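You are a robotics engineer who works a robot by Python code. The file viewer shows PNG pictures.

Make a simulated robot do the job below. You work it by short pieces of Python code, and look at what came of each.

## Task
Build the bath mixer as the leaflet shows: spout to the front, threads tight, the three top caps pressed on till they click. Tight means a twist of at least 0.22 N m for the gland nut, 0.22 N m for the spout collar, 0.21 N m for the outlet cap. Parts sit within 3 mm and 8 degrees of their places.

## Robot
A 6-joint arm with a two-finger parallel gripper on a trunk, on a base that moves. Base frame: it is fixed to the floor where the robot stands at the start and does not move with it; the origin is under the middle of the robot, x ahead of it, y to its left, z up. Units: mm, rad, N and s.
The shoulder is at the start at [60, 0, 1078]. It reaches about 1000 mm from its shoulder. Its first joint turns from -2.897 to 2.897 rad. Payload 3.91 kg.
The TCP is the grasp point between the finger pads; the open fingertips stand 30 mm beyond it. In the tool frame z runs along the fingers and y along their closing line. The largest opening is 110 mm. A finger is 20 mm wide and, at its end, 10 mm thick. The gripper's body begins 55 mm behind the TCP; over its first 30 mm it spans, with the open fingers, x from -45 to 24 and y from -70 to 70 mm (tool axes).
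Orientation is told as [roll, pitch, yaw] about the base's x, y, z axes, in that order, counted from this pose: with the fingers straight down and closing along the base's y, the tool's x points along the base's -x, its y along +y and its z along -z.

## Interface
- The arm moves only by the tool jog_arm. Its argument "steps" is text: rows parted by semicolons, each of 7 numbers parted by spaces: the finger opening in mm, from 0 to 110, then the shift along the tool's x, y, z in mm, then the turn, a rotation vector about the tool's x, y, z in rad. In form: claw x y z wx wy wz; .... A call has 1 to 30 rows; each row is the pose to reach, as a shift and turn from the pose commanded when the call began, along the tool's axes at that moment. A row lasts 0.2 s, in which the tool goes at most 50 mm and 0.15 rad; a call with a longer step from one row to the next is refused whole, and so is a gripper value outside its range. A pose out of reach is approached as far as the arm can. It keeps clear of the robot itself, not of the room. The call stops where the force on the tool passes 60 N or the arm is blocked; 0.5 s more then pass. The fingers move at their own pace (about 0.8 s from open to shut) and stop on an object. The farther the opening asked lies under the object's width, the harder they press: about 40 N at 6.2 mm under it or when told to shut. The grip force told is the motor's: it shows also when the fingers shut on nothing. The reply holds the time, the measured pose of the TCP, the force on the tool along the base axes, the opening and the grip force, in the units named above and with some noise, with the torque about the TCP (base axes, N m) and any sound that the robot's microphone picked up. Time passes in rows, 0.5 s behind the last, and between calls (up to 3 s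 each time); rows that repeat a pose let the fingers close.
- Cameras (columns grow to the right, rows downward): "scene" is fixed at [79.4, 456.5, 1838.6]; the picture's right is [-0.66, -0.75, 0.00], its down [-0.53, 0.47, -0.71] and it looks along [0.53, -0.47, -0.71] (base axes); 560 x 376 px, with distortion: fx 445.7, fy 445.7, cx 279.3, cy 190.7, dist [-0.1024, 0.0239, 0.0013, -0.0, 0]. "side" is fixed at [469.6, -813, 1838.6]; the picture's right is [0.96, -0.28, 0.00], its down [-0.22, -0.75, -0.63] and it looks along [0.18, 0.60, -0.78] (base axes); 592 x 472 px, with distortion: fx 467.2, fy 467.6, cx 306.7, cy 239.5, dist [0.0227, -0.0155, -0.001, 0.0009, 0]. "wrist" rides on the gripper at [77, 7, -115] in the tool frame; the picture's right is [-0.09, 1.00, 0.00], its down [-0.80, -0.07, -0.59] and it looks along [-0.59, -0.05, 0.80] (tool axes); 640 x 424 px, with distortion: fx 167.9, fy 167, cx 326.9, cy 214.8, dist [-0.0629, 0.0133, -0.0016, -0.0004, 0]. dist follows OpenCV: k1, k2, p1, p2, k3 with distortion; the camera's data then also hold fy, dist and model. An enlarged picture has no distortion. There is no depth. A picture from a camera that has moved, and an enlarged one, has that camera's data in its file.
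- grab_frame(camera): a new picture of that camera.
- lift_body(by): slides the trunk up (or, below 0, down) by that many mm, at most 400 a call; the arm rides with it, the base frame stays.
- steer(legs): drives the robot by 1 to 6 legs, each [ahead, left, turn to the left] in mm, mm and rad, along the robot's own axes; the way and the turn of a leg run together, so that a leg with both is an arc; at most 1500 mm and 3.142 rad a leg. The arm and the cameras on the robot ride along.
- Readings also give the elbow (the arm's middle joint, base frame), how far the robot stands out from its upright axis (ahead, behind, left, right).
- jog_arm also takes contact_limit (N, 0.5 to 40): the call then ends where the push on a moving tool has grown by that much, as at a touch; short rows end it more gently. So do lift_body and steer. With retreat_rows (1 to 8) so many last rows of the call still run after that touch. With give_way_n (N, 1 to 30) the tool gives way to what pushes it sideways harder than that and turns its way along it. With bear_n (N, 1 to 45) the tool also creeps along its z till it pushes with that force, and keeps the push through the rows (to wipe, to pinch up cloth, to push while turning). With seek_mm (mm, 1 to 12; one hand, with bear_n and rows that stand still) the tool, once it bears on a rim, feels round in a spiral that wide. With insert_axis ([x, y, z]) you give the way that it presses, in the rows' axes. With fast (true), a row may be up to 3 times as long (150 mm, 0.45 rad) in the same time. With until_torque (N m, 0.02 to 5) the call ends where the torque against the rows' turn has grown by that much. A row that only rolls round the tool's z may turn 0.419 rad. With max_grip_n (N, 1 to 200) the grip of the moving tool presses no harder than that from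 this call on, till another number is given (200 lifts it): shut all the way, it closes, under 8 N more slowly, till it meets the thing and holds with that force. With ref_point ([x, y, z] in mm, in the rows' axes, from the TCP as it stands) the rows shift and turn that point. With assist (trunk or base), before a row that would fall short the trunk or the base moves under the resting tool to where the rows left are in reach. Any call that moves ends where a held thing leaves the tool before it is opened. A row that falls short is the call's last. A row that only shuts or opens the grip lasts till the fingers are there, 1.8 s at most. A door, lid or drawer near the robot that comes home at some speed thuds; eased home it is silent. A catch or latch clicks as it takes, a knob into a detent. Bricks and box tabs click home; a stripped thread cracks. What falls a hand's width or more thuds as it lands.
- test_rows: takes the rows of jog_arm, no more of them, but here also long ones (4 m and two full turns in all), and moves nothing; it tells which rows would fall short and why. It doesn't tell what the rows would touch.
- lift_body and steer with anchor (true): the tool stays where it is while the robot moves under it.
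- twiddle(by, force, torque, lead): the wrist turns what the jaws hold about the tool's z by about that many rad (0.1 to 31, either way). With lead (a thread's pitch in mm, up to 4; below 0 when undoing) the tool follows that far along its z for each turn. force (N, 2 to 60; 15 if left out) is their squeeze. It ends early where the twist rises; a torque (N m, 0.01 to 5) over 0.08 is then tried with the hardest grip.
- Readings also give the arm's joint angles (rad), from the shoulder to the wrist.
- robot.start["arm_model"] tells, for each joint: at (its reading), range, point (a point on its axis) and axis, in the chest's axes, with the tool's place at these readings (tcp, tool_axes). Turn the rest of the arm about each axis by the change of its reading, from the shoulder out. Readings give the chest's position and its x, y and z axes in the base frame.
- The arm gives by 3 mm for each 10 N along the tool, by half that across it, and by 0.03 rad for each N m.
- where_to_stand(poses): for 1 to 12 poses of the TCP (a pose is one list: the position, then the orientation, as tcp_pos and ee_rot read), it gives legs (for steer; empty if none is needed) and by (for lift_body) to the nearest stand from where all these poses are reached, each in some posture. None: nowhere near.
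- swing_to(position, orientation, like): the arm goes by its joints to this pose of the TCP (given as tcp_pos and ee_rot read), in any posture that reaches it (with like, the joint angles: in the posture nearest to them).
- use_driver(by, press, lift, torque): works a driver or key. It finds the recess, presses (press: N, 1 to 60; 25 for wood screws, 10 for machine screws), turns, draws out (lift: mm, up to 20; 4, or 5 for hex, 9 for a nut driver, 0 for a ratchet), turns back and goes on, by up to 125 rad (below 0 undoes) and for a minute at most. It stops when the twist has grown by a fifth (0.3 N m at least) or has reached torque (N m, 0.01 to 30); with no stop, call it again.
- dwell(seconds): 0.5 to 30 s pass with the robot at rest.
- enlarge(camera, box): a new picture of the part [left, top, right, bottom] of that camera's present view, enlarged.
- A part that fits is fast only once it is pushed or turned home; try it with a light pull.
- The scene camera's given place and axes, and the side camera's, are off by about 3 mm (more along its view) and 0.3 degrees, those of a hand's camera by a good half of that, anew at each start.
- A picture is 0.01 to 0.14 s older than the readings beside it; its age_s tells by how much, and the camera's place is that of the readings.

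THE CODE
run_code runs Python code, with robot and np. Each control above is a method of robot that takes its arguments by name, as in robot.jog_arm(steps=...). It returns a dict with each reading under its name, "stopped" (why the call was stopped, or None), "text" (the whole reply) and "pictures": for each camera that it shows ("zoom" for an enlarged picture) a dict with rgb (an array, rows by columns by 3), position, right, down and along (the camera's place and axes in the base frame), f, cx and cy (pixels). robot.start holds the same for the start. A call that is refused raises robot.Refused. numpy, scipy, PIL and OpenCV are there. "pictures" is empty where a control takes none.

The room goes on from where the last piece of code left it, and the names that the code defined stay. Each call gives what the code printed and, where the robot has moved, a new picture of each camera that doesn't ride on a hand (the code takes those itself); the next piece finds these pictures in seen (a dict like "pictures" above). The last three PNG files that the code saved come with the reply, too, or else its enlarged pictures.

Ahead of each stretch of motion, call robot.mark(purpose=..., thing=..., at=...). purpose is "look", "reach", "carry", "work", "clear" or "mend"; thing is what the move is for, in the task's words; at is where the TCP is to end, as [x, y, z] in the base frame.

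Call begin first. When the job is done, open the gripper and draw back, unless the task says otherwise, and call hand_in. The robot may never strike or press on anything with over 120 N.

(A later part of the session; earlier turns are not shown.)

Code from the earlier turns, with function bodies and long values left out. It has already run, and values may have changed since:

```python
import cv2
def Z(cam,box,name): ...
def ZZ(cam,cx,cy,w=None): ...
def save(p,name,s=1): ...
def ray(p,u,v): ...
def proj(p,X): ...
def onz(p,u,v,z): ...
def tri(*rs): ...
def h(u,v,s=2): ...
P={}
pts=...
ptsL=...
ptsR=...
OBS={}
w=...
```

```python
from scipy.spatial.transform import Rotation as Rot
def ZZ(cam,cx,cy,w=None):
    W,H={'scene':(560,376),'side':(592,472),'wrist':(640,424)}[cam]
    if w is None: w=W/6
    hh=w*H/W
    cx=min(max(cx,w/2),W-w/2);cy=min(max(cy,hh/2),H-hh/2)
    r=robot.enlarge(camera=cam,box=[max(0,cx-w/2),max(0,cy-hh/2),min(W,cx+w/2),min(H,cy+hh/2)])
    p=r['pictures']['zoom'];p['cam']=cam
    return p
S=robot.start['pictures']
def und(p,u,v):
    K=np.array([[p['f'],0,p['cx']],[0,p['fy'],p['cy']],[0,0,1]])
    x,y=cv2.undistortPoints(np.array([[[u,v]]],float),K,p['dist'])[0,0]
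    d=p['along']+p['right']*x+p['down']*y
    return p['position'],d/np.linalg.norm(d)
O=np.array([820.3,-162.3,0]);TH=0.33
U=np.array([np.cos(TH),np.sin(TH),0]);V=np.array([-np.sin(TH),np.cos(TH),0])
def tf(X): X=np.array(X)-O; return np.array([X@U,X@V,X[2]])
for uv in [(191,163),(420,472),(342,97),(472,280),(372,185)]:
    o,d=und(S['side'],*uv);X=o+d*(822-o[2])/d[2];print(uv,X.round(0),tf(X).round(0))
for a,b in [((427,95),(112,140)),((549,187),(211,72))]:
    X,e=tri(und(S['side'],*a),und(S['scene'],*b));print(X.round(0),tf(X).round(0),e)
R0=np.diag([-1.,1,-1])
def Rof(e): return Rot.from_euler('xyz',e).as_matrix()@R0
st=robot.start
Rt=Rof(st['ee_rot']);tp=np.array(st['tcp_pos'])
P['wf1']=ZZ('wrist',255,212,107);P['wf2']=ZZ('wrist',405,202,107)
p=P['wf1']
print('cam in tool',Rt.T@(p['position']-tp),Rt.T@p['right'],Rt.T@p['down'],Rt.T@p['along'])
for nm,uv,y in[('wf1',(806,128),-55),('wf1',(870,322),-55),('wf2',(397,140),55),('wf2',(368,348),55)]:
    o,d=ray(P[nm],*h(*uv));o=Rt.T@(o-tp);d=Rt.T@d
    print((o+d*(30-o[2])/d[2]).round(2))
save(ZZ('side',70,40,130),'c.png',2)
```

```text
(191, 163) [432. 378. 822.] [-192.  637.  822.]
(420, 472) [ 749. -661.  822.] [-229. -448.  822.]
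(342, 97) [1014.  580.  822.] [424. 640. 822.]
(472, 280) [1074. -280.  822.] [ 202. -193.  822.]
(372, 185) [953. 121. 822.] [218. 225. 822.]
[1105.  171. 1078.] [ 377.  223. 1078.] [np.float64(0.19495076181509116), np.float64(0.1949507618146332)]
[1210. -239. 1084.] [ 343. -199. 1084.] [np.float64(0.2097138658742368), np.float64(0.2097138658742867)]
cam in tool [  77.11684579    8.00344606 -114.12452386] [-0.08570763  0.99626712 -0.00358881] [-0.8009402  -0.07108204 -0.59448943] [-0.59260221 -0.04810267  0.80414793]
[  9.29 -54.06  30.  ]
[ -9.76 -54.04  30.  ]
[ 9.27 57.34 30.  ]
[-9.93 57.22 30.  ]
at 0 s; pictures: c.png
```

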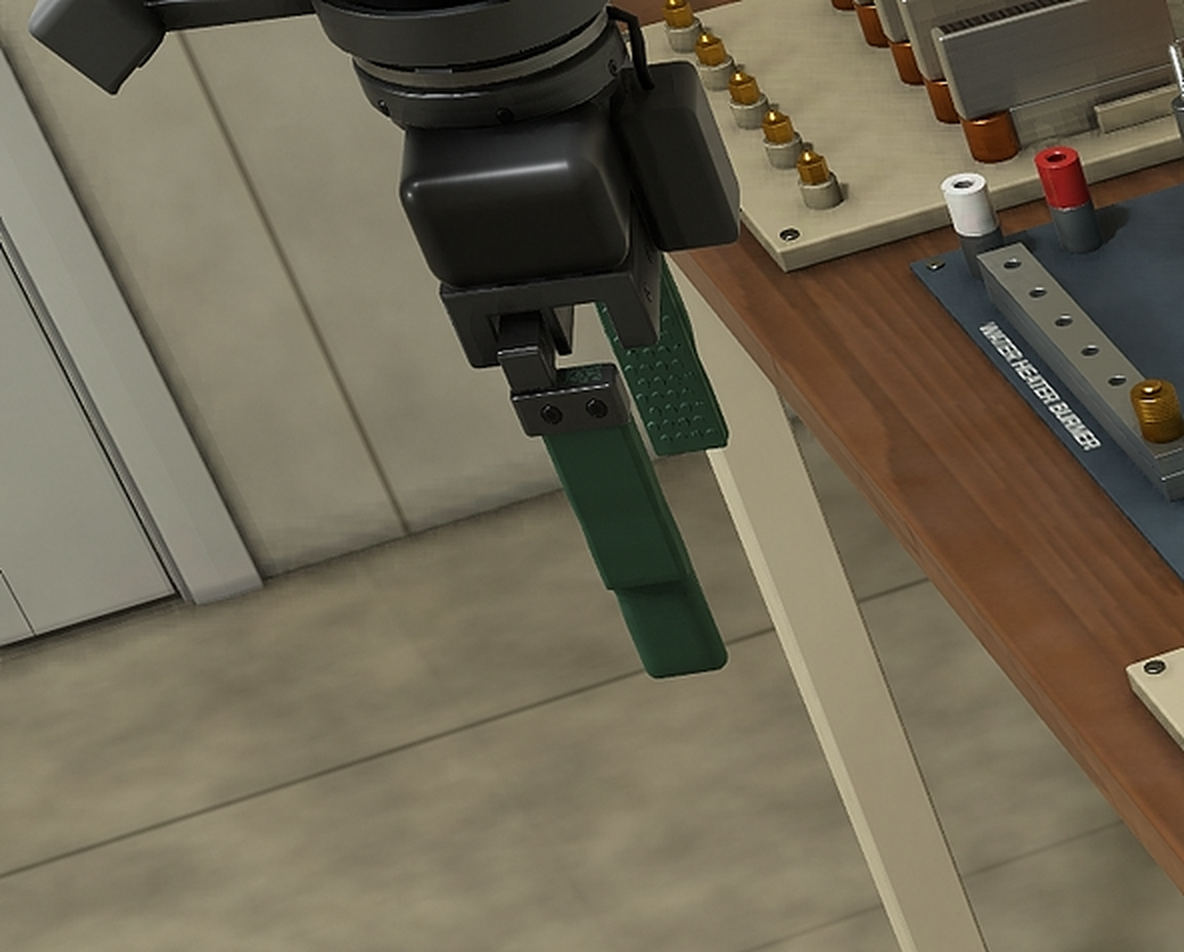

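```python
import time
for uv,z in [((505,198),0),((535,175),800),((356,249),0),((395,118),822),((15,295),822)]:
    o,d=und(S['scene'],*uv);X=o+d*(z-o[2])/d[2];print(uv,X.round(0),tf(X).round(0))
save(ZZ('scene',440,200,240),'a.png',2)
save(ZZ('side',170,330,340),'b.png',2)
```

```text
(505, 198) [  533. -1714.     0.] [ -775. -1375.     0.]
(535, 175) [ 319. -960.  800.] [-733. -592.  800.]
(356, 249) [ 874. -773.    0.] [-147. -595.    0.]
(395, 118) [ 843. -818.  822.] [-191. -627.  822.]
(15, 295) [1015.  583.  822.] [426. 643. 822.]
at 0 s; pictures: a.png, b.png
```

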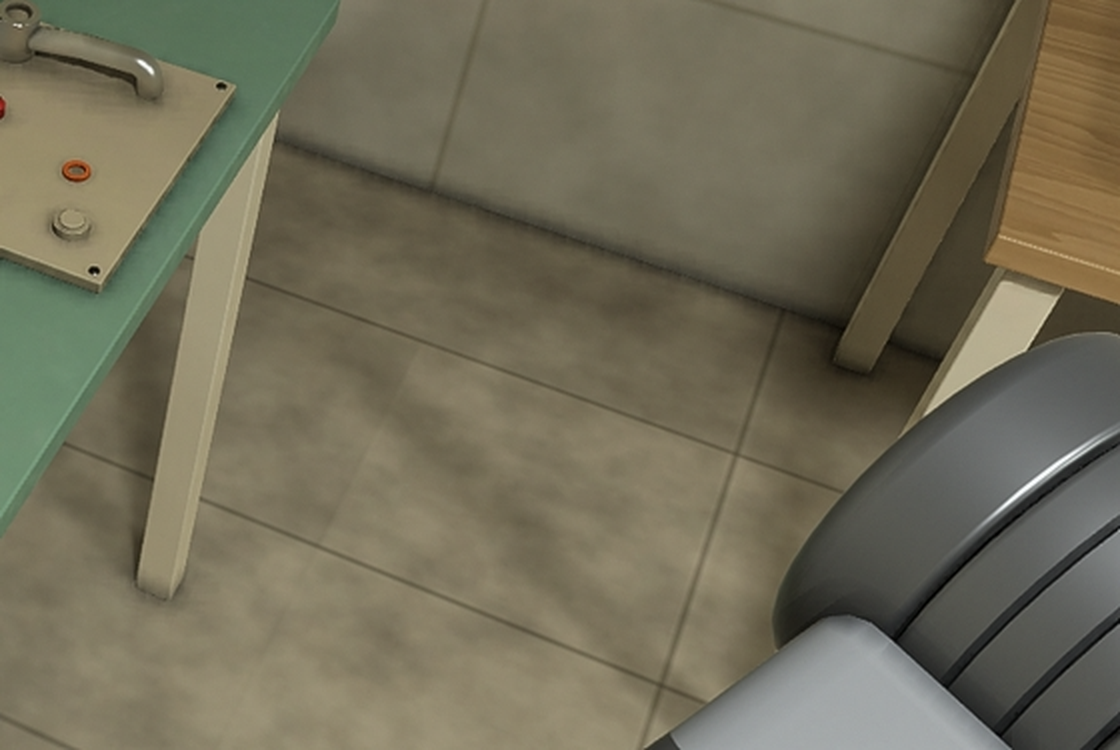

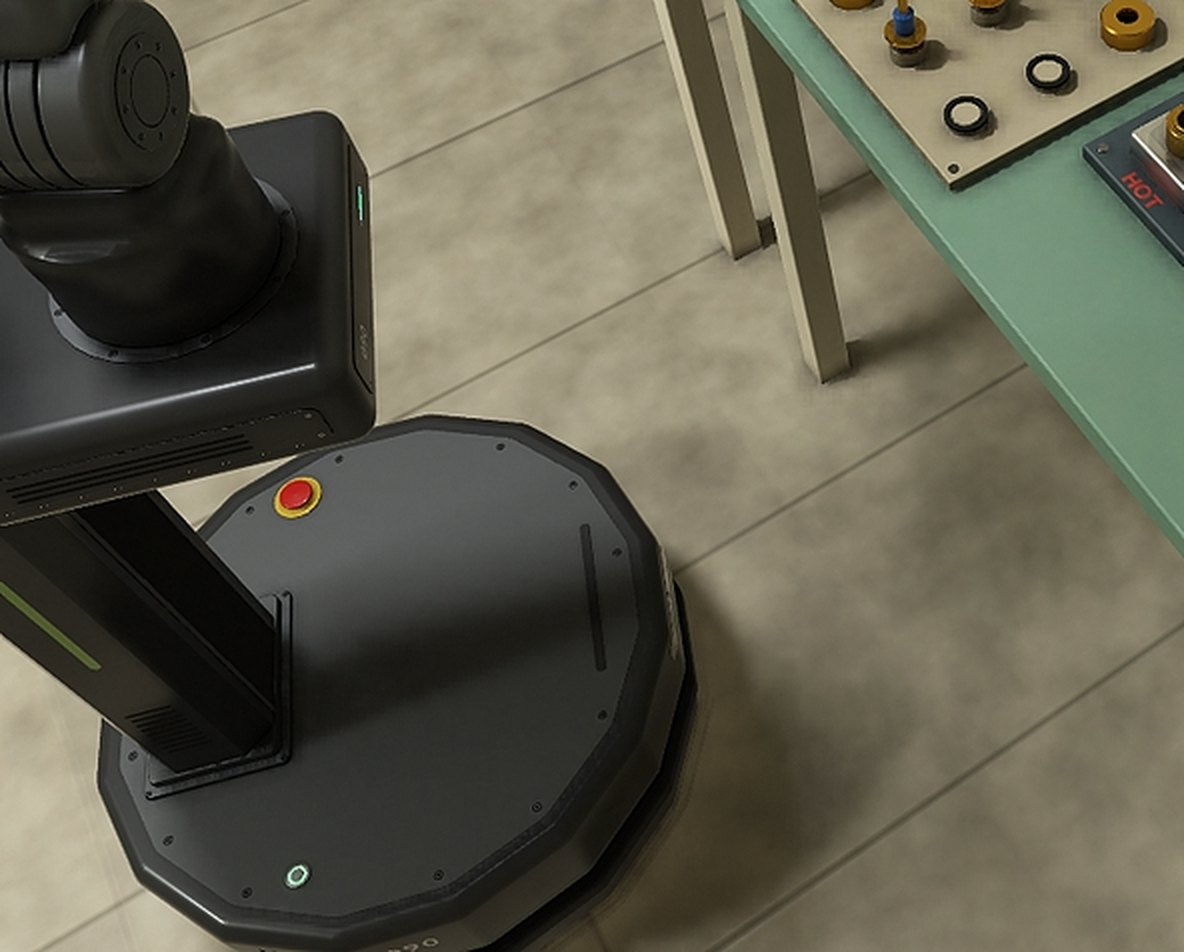

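```python
P['sideF0']=ZZ('side',70,40,130)
LOG=[]
def rec(r,tag=''):
    global LAST
    LAST=r
    w=robot.grab_frame(camera='wrist')['pictures']['wrist']
    LOG.append((tag,{k:v for k,v in r.items() if k!='pictures'},{k:v for k,v in w.items() if k!='rgb'}))
    return w
rec(robot.start,'start')
robot.mark(purpose='reach',thing='black O-ring',at=[633.6,27.2,868])
r=robot.steer(legs=[[216,-391,0.33]])
print(r['text']);w=rec(r,'steer');save(w,'a.png',2)
```

```text
t: 2.8
tcp_pos: [359.4, 122.4, 1218.9]
ee_rot: [-0.006, -0.001, 0.325]
wrist_force: [0.0, 0.5, -0.1]
moment: [0.01, 0.0, 0.02]
grip_width: 110.0
finger_force: 0.0
joint angles: [-1.323, 0.321, 0.0, 1.328, 0.0, 1.494, 1.323]
elbow: [321.4, -239.9, 1500.6]
trunk travel left (down, up): [-493.0, 47.0]
robot x, y, heading: [268.6, -346.3, 0.323]
stands out: [280.0, 280.0, 486.0, 280.0]
chest position: [270.0, -343.9, 1078.8]
chest axes: [[0.9479, 0.3185, 0.0002], [-0.3185, 0.9479, -0.0016], [-0.0007, 0.0014, 1.0]]
at 3 s; pictures: scene, side, a.png
```

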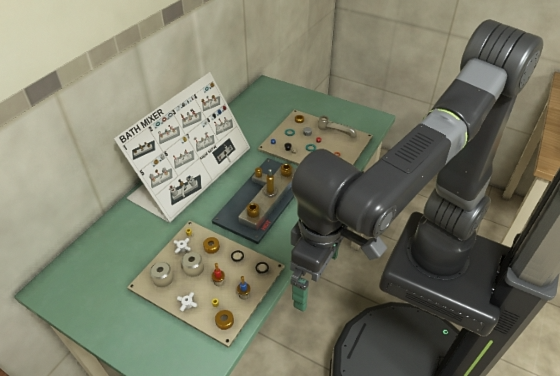

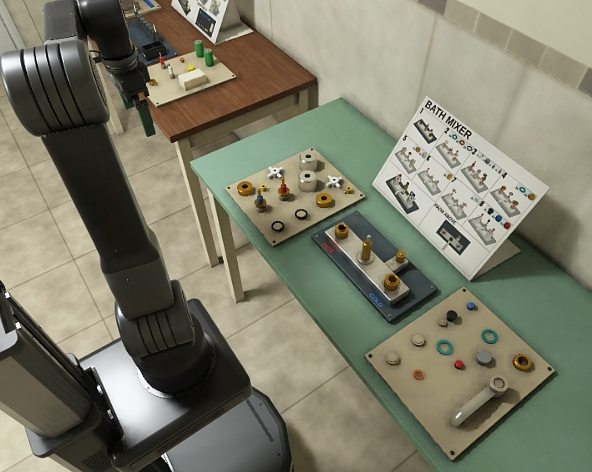

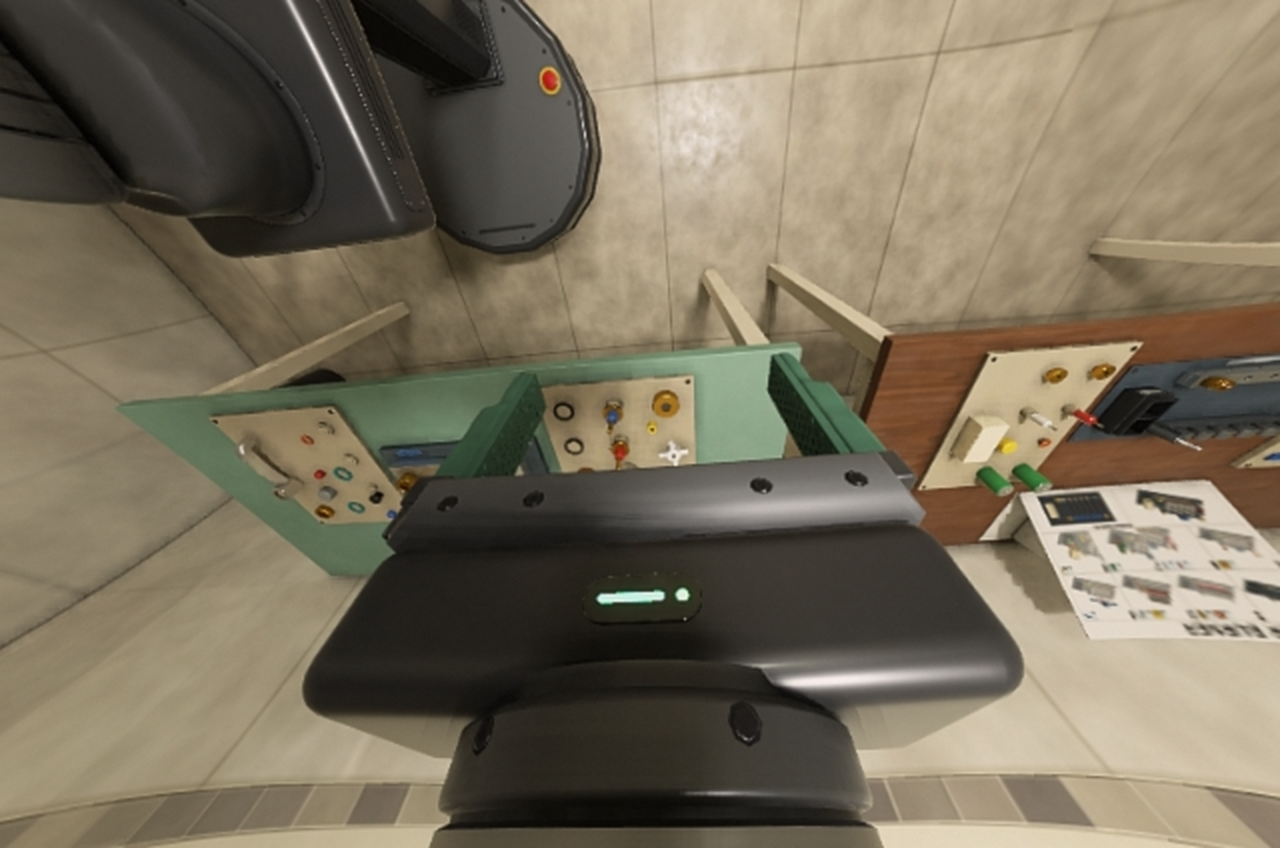

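```python
print(LOG[-1][2])
P['w1a']=ZZ('wrist',310,212,107);P['w1b']=ZZ('wrist',150,232,107)
print({k:v for k,v in P['w1a'].items() if k!='rgb'})
P['sceneF1']=ZZ('scene',300,285);P['sideF1']=ZZ('side',138,105)
save(P['w1a'],'a.png',2);save(P['w1b'],'b.png',2)
def side_by(ps,name,s=1):
    ims=[p['rgb'] if isinstance(p,dict) else p for p in ps]
    H=max(i.shape[0] for i in ims)
    im=np.concatenate([np.pad(i,((0,H-i.shape[0]),(0,0),(0,0))) for i in ims],1)
    save(im,name,s)
side_by([P['sceneF1'],P['sideF1']],'c.png',1.5)
```

```text
{'position': array([ 283.4,  104.1, 1332.2]), 'right': array([-0.232 ,  0.9727, -0.0042]), 'down': array([0.7818, 0.1891, 0.5942]), 'along': array([ 0.5788,  0.1345, -0.8043]), 'f': 167.9, 'cx': 326.9, 'cy': 214.8, 'fy': 167.0, 'dist': array([-0.0629,  0.0133, -0.0016, -0.0004,  0.    ]), 'model': 'radial', 'age_s': 0.029}
{'position': array([ 283.4,  104.1, 1332.2]), 'right': array([-0.232 ,  0.9727, -0.0042]), 'down': array([0.7818, 0.1891, 0.5942]), 'along': array([ 0.5788,  0.1345, -0.8043]), 'f': 983.1, 'cx': 420.9, 'cy': 227.4, 'age_s': 0.029, 'cam': 'wrist'}
at 3 s; pictures: a.png, b.png, c.png
```

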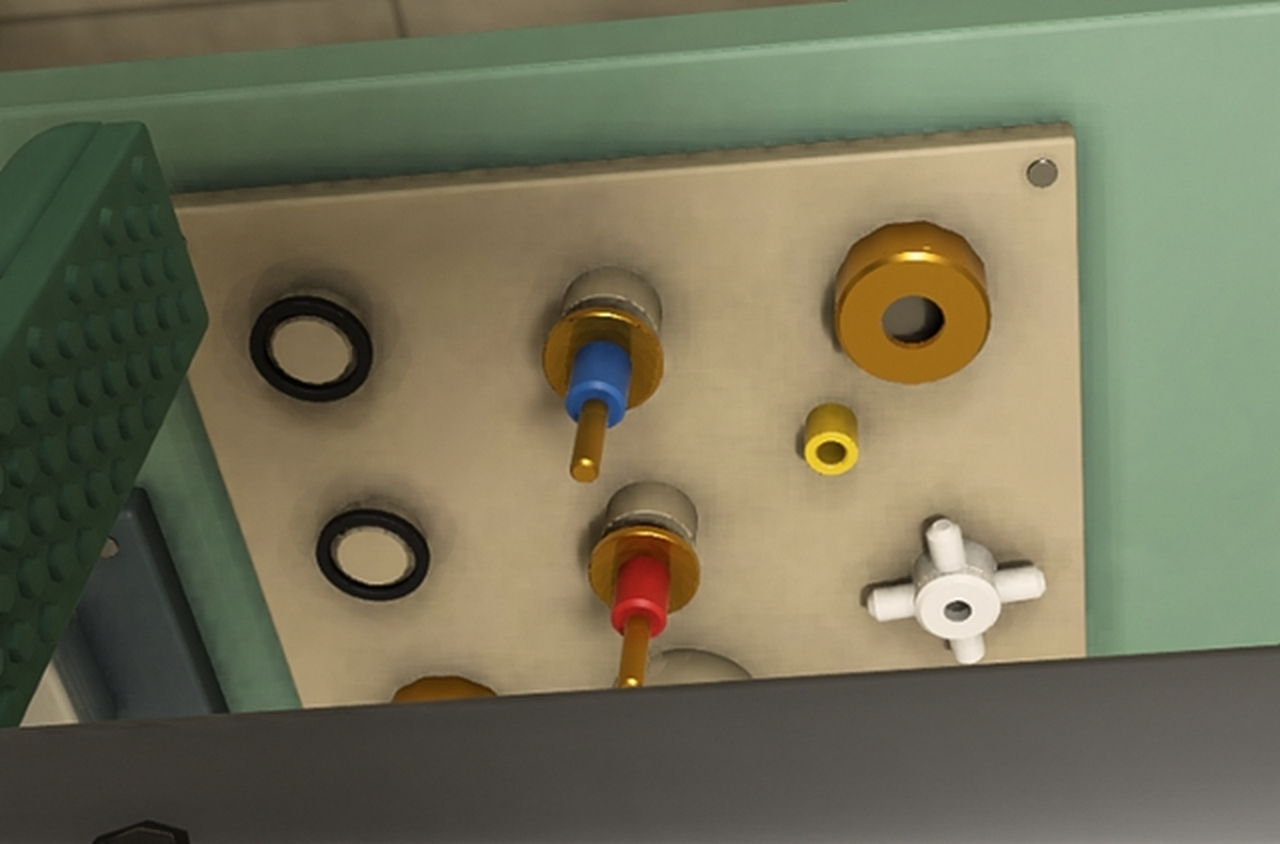

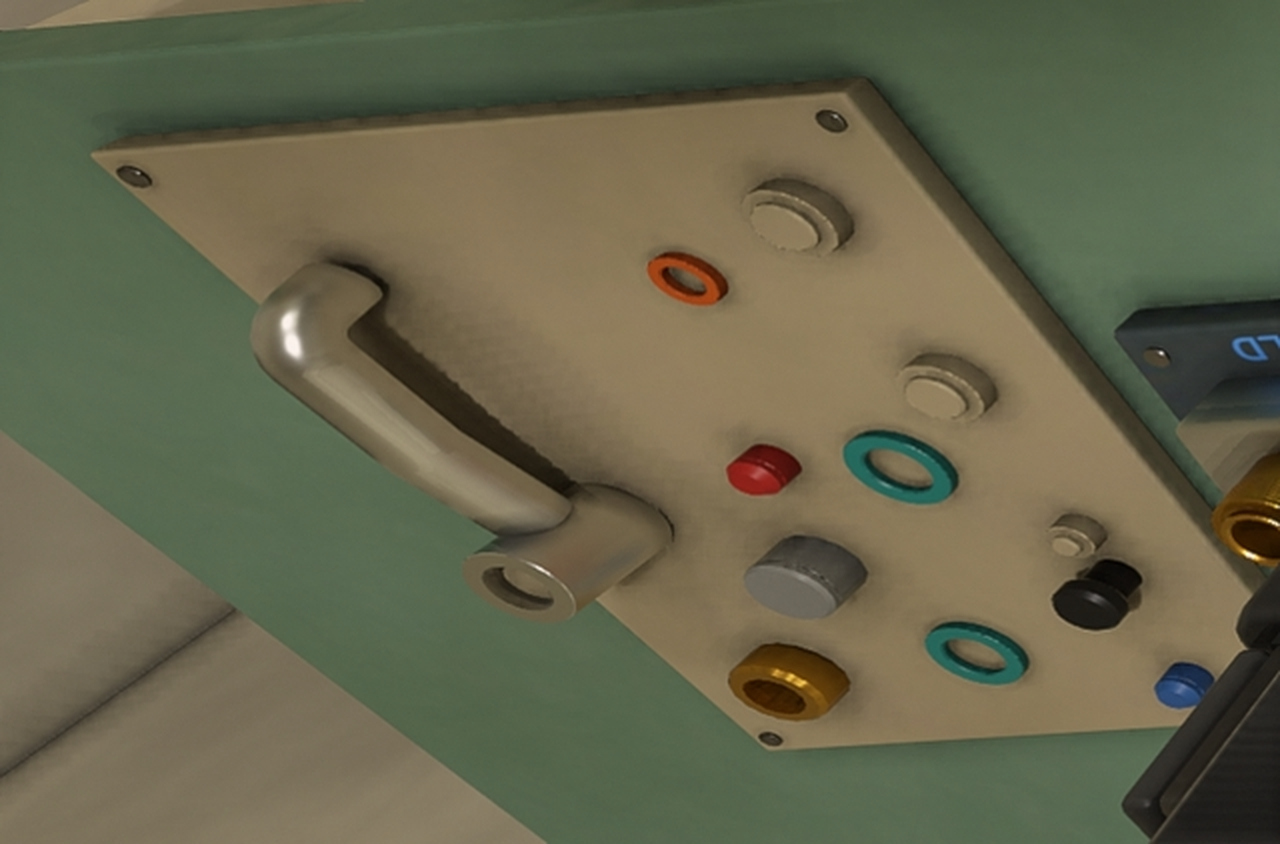

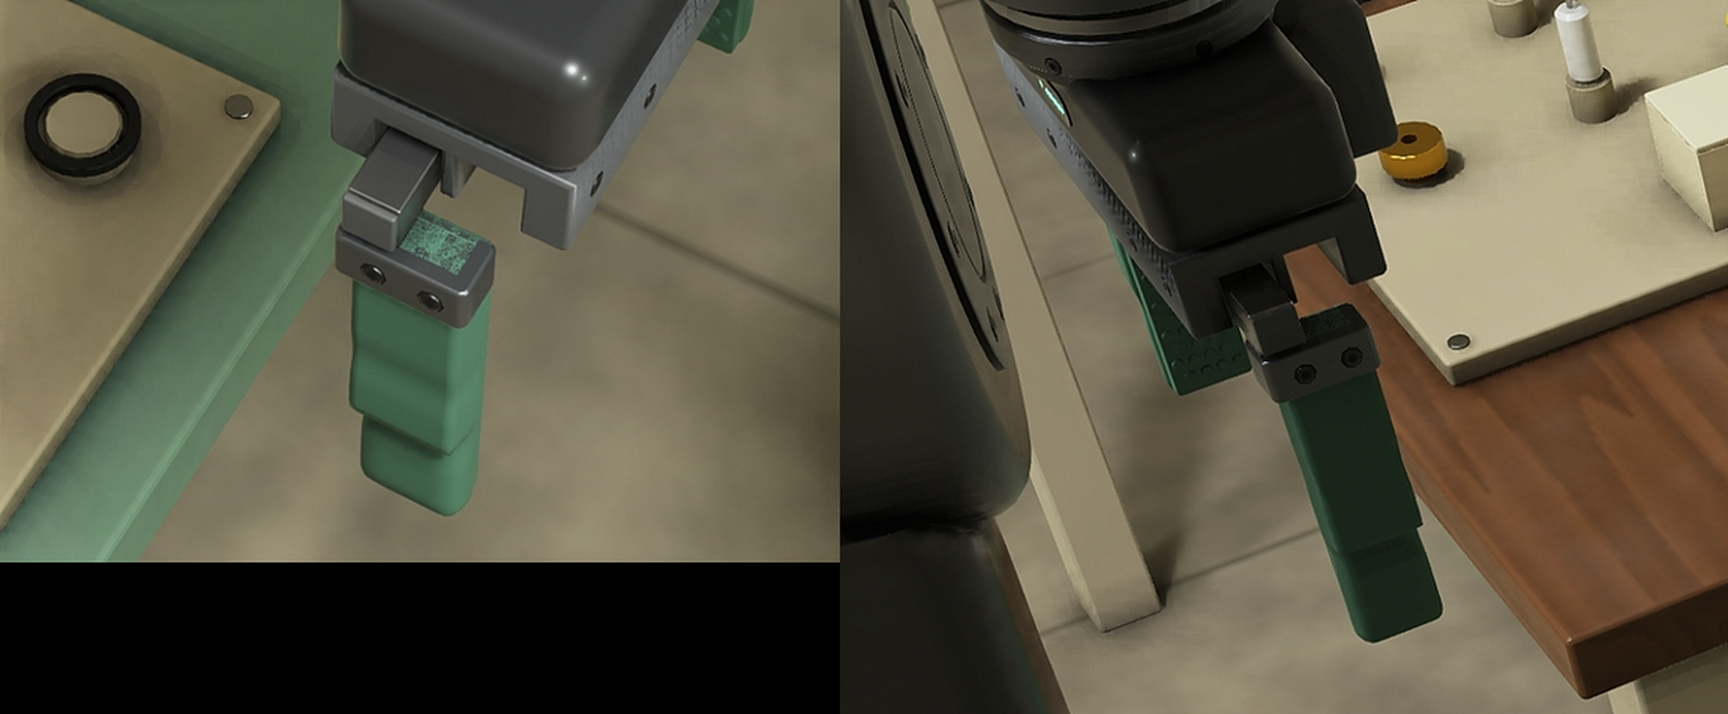

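```python
def camR(p): 
    M=np.stack([p['right'],p['down'],p['along']],1)
    u,s,vt=np.linalg.svd(M);return u@vt
def mount(i):
    tag,r,w=LOG[i];Rt=Rof(r['ee_rot'])
    return Rt.T@(w['position']-np.array(r['tcp_pos'])),Rt.T@camR(w)
for i in range(len(LOG)):
    t,R=mount(i);print(t.round(2),R.T.round(4).tolist())
print({k:v for k,v in LAST.items() if k not in('pictures','text')})
print(seen.keys())
print(robot.test_rows(steps='52 -230 -175 300 0 0 0')['text'])
```

```text
[  77.12    8.   -114.12] [[-0.0857, 0.9963, -0.0036], [-0.801, -0.0711, -0.5945], [-0.5926, -0.0481, 0.8041]]
[  77.75    6.25 -113.42] [[-0.0907, 0.9959, -0.0016], [-0.8018, -0.074, -0.593], [-0.5906, -0.0525, 0.8052]]
{'stopped': None, 't': 2.8, 'tcp_pos': [359.4, 122.4, 1218.9], 'ee_rot': [-0.006, -0.001, 0.325], 'wrist_force': [0.0, 0.5, -0.1], 'moment': [0.01, 0.0, 0.02], 'grip_width': 110.0, 'finger_force': 0.0, 'joint angles': [-1.323, 0.321, 0.0, 1.328, 0.0, 1.494, 1.323], 'elbow': [321.4, -239.9, 1500.6], 'trunk travel left (down, up)': [-493.0, 47.0], 'robot x, y, heading': [268.6, -346.3, 0.323], 'stands out': [280.0, 280.0, 486.0, 280.0], 'chest position': [270.0, -343.9, 1078.8], 'chest axes': [[0.9479, 0.3185, 0.0002], [-0.3185, 0.9479, -0.0016], [-0.0007, 0.0014, 1.0]]}
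dict_keys(['scene', 'side'])
every row is in reach
at 3 s; pictures: scene, side
```

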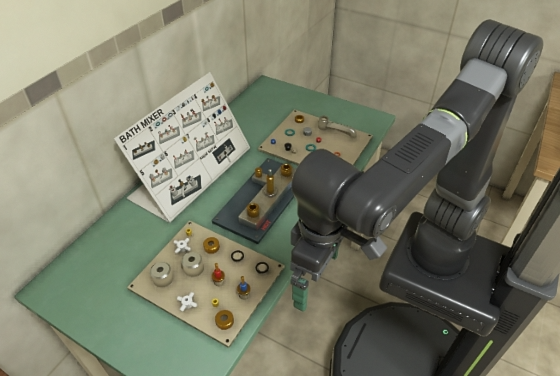

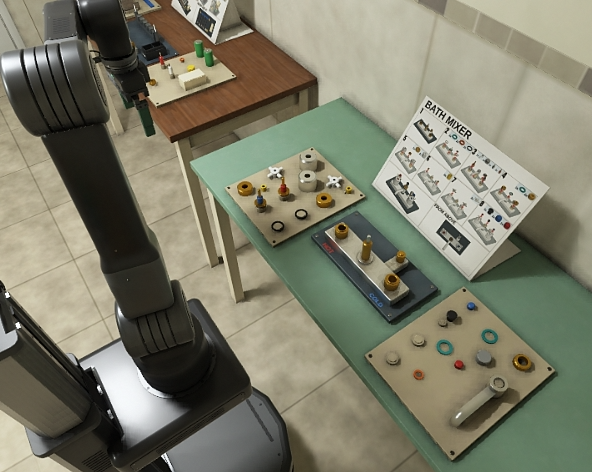

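```python
CMD={'p':np.array([359.9,122.0,1218.2]),'R':Rof([0,0,0.324]),'g':110.,'yaw':0.324}
def rows_text(poses):
    p0,Rc=CMD['p'],CMD['R'];out=[]
    for g,p,R in poses:
        d=Rc.T@(np.array(p)-p0);w=Rot.from_matrix(Rc.T@R).as_rotvec()
        out.append([g,*d,*w])
    # unwrap rotation vectors beyond pi
    for i in range(1,len(out)):
        a=np.array(out[i-1][4:]);b=np.array(out[i][4:]);n=np.linalg.norm(b)
        if n>1e-6:
            c=[b*(1+k*2*np.pi/n) for k in(-1,0,1)]
            out[i][4:]=list(min(c,key=lambda x:np.linalg.norm(x-a)))
    return '; '.join('%.2f %.3f %.3f %.3f %.5f %.5f %.5f'%tuple(r) for r in out)
def brief(r):
    ks=['t','tcp_pos','ee_rot','wrist_force','moment','grip_width','finger_force']
    print(' | '.join(f'{k} {r[k]}' for k in ks),'| J',r['joint angles'][0],r['joint angles'][-1],'| stopped',r['stopped'])
    known=ks+['joint angles','elbow','trunk travel','robot x','stands out','chest']
    for l in r['text'].split('\n'):
        if l.strip() and not any(l.startswith(k+':') or (k in known[7:] and l.startswith(k)) for k in known): print('   >>',l)
def run(poses,tag='',**kw):
    r=robot.jog_arm(steps=rows_text(poses),**kw)
    g,p,R=poses[-1];CMD.update(p=np.array(p,float),R=R,g=g)
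    rec(r,tag);LOG[-1][1]['cmd']=(CMD['p'].copy(),CMD['R'].copy());brief(r);return r
def curve(pts,rad):
    pts=[np.array(p,float) for p in pts];out=[pts[0]]
    for i in range(1,len(pts)-1):
        a,b,c=pts[i-1:i+2];la=np.linalg.norm(a-b);lc=np.linalg.norm(c-b)
        rr=rad[i-1] if hasattr(rad,'__len__') else rad
        ra=min(rr,la*(1 if i==1 else .5));rc=min(rr,lc*(1 if i==len(pts)-2 else .5))
        s=b+(a-b)/max(la,1e-9)*ra;e=b+(c-b)/max(lc,1e-9)*rc
        for t in np.linspace(0,1,25): out.append((1-t)**2*s+2*t*(1-t)*b+t*t*e)
    out.append(pts[-1]);out=np.array(out)
    s=np.r_[0,np.cumsum(np.linalg.norm(np.diff(out,axis=0),axis=1))]
    return out,s
TILT=np.zeros(2)
def Ry(yaw): return Rof([TILT[0],TILT[1],0]) if False else Rot.from_rotvec([TILT[0],TILT[1],0]).as_matrix()@Rof([0,0,yaw])
def plan(way,yaw=None,g=None,rad=50,vmax=46,acc=22,v0=None,v1=None,yr=(0.05,0.92),gr=(0.1,0.7),start=None):
    p0,y0,g0=(CMD['p'],CMD['yaw'],CMD['g']) if start is None else start
    yaw=y0 if yaw is None else yaw; g=g0 if g is None else g
    c,s=curve([p0]+list(way),rad);L=s[-1]
    ss=np.linspace(0,L,600)
    v=np.minimum(vmax,np.minimum(np.sqrt(2*(v0 or acc)*(ss+.15)),np.sqrt(2*(v1 or acc)*(L-ss+.15))))
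    if abs(yaw-y0)>1e-3:
        vy=0.142*L*(yr[1]-yr[0])/abs(yaw-y0)
        m=(ss>=yr[0]*L-1e-9)&(ss<=yr[1]*L+1e-9);v[m]=np.minimum(v[m],vy)
    T=np.r_[0,np.cumsum(np.diff(ss)/(.5*(v[1:]+v[:-1])))];n=max(1,int(np.ceil(T[-1])))
    out=[]
    for k in range(1,n+1):
        sk=np.interp(k/n*T[-1],T,ss);f=sk/max(L,1e-9)
        p=np.array([np.interp(sk,s,c[:,j]) for j in range(3)])
        fy=np.clip((f-yr[0])/(yr[1]-yr[0]),0,1);fg=np.clip((f-gr[0])/(gr[1]-gr[0]),0,1)
        out.append((g if f>=gr[0] else g0,p,Ry(y0+(yaw-y0)*fy)))
    return out,yaw
def go(way,yaw=None,g=None,tag='',kw={},pre=[],**k):
    ps,yaw=plan(way,yaw,g,**k);ps=pre+ps
    print('rows',len(ps))
    r=run(ps,tag,**kw);CMD['yaw']=yaw;return r
robot.mark(purpose='reach',thing='black O-ring',at=[633.6,27.2,869])
r=go([[633.6,27.2,990],[633.6,27.2,903]],yaw=0.33,g=54,rad=85,tag='hov_orA')
w=robot.grab_frame(camera='wrist')['pictures']['wrist'];save(w,'a.png',2)
P['w2a']=ZZ('wrist',327,175,107);save(P['w2a'],'b.png',2)
```

```text
rows 12
t 6.1 | tcp_pos [633.0, 24.6, 903.3] | ee_rot [-0.006, 0.003, 0.325] | wrist_force [-0.7, 0.0, -0.7] | moment [0.01, 0.01, -0.03] | grip_width 53.7 | finger_force 0.0 | J -0.675 0.675 | stopped None
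   >> joints allow a turn about the tool's z of: [2.269, -3.665]
at 6 s; pictures: scene, side, a.png, b.png
```

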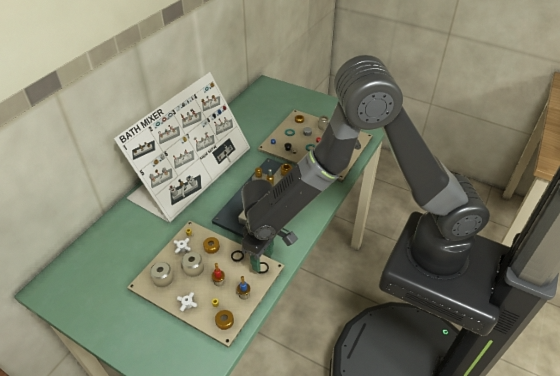

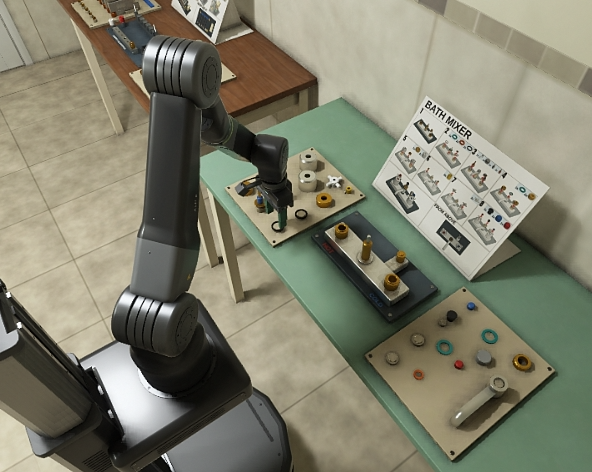

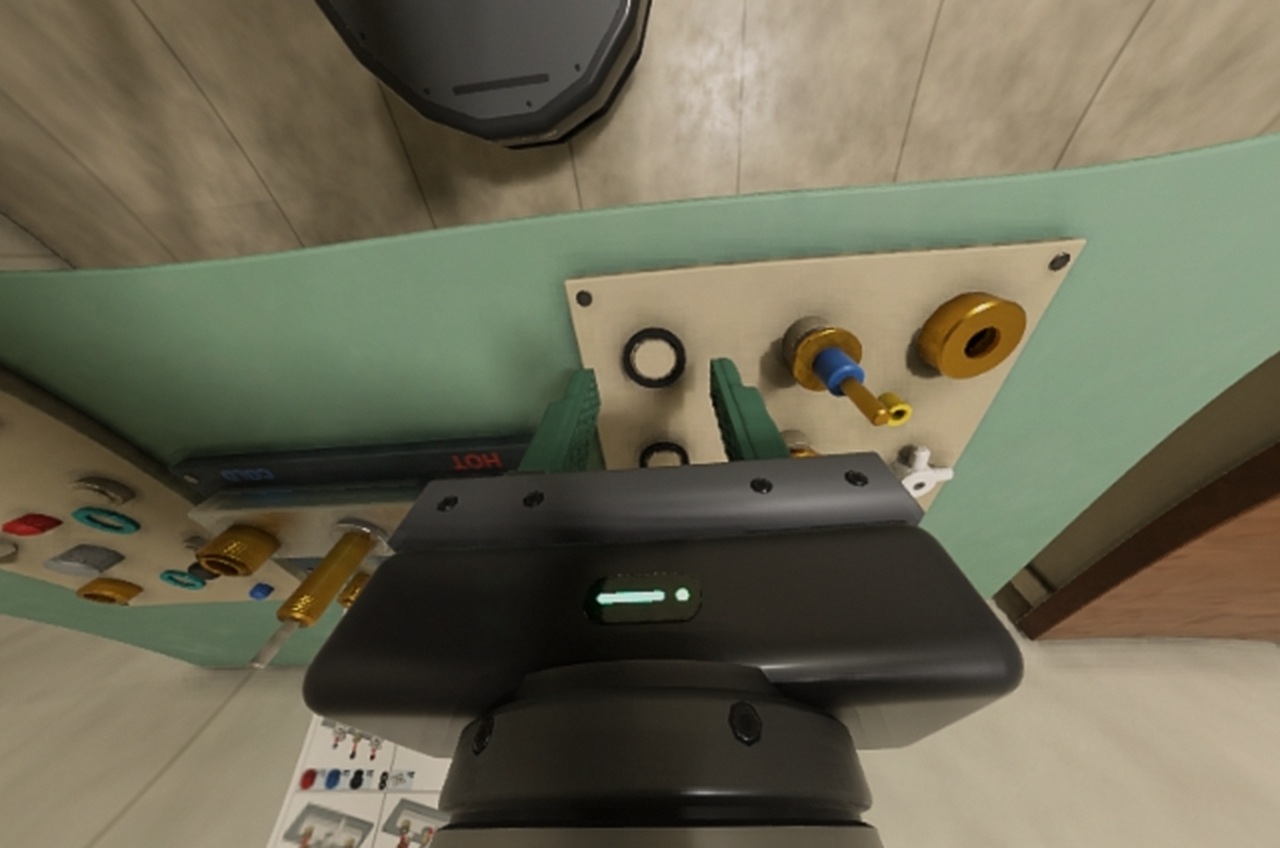

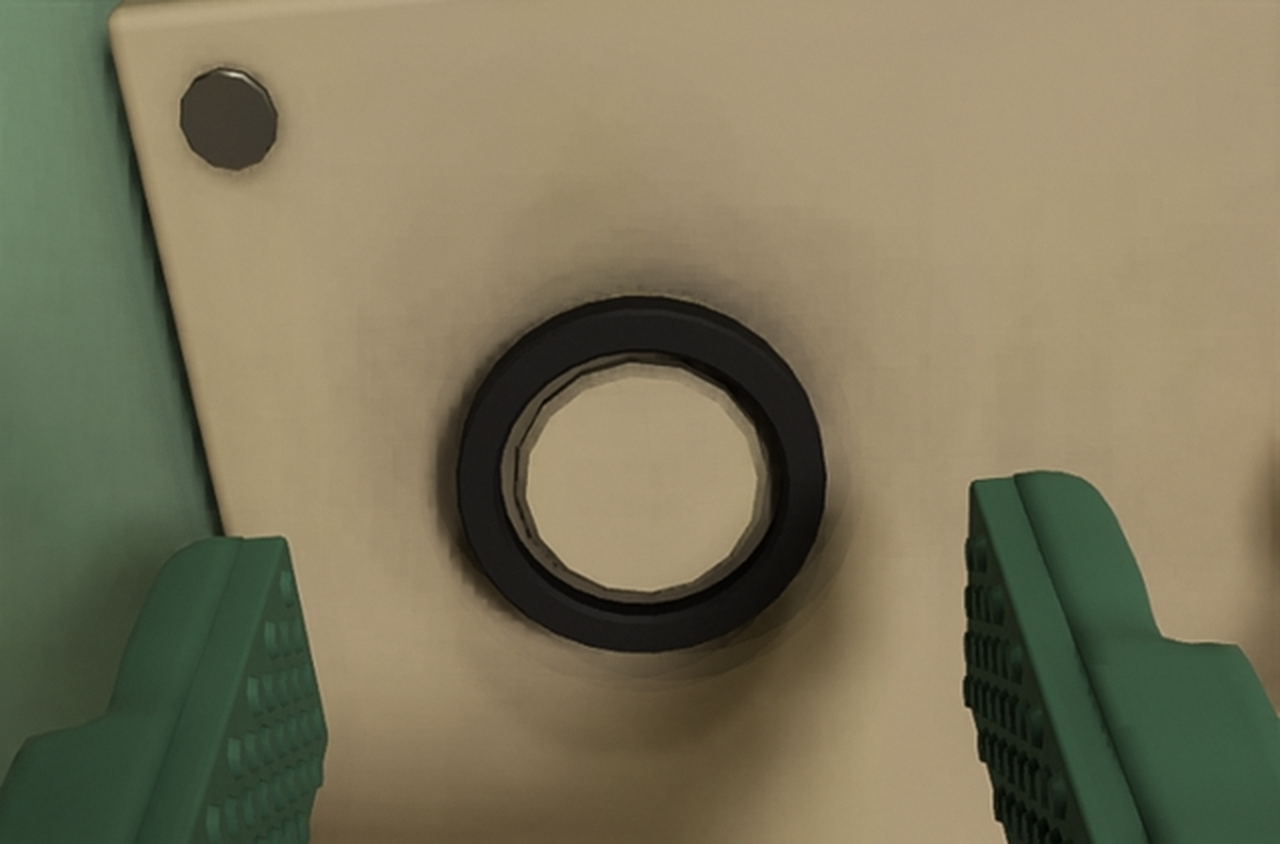

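```python
P['w2b']=ZZ('wrist',485,175,128);P['w2c']=ZZ('wrist',110,285,160)
save(P['w2b'],'a.png',2);save(P['w2c'],'b.png',2)
P['sceneF2']=ZZ('scene',258,252);P['sideF2']=ZZ('side',278,210)
side_by([P['sceneF2'],P['sideF2']],'c.png',1.5)
print(LOG[-1][2]);t,R=mount(-1);print(t,R.T)
```

```text
{'position': array([ 556.9,    9. , 1019.4]), 'right': array([-0.2329,  0.9725, -0.0045]), 'down': array([0.7823, 0.1901, 0.5933]), 'along': array([ 0.5778,  0.1347, -0.805 ]), 'f': 167.9, 'cx': 326.9, 'cy': 214.8, 'fy': 167.0, 'dist': array([-0.0629,  0.0133, -0.0016, -0.0004,  0.    ]), 'model': 'radial', 'age_s': 0.054}
[  77.44538988    8.82067104 -115.92319591] [[-0.08981588  0.99595683 -0.00176338]
 [-0.80020573 -0.07321684 -0.59523952]
 [-0.59296197 -0.05205089  0.80354639]]
at 6 s; pictures: a.png, b.png, c.png
```

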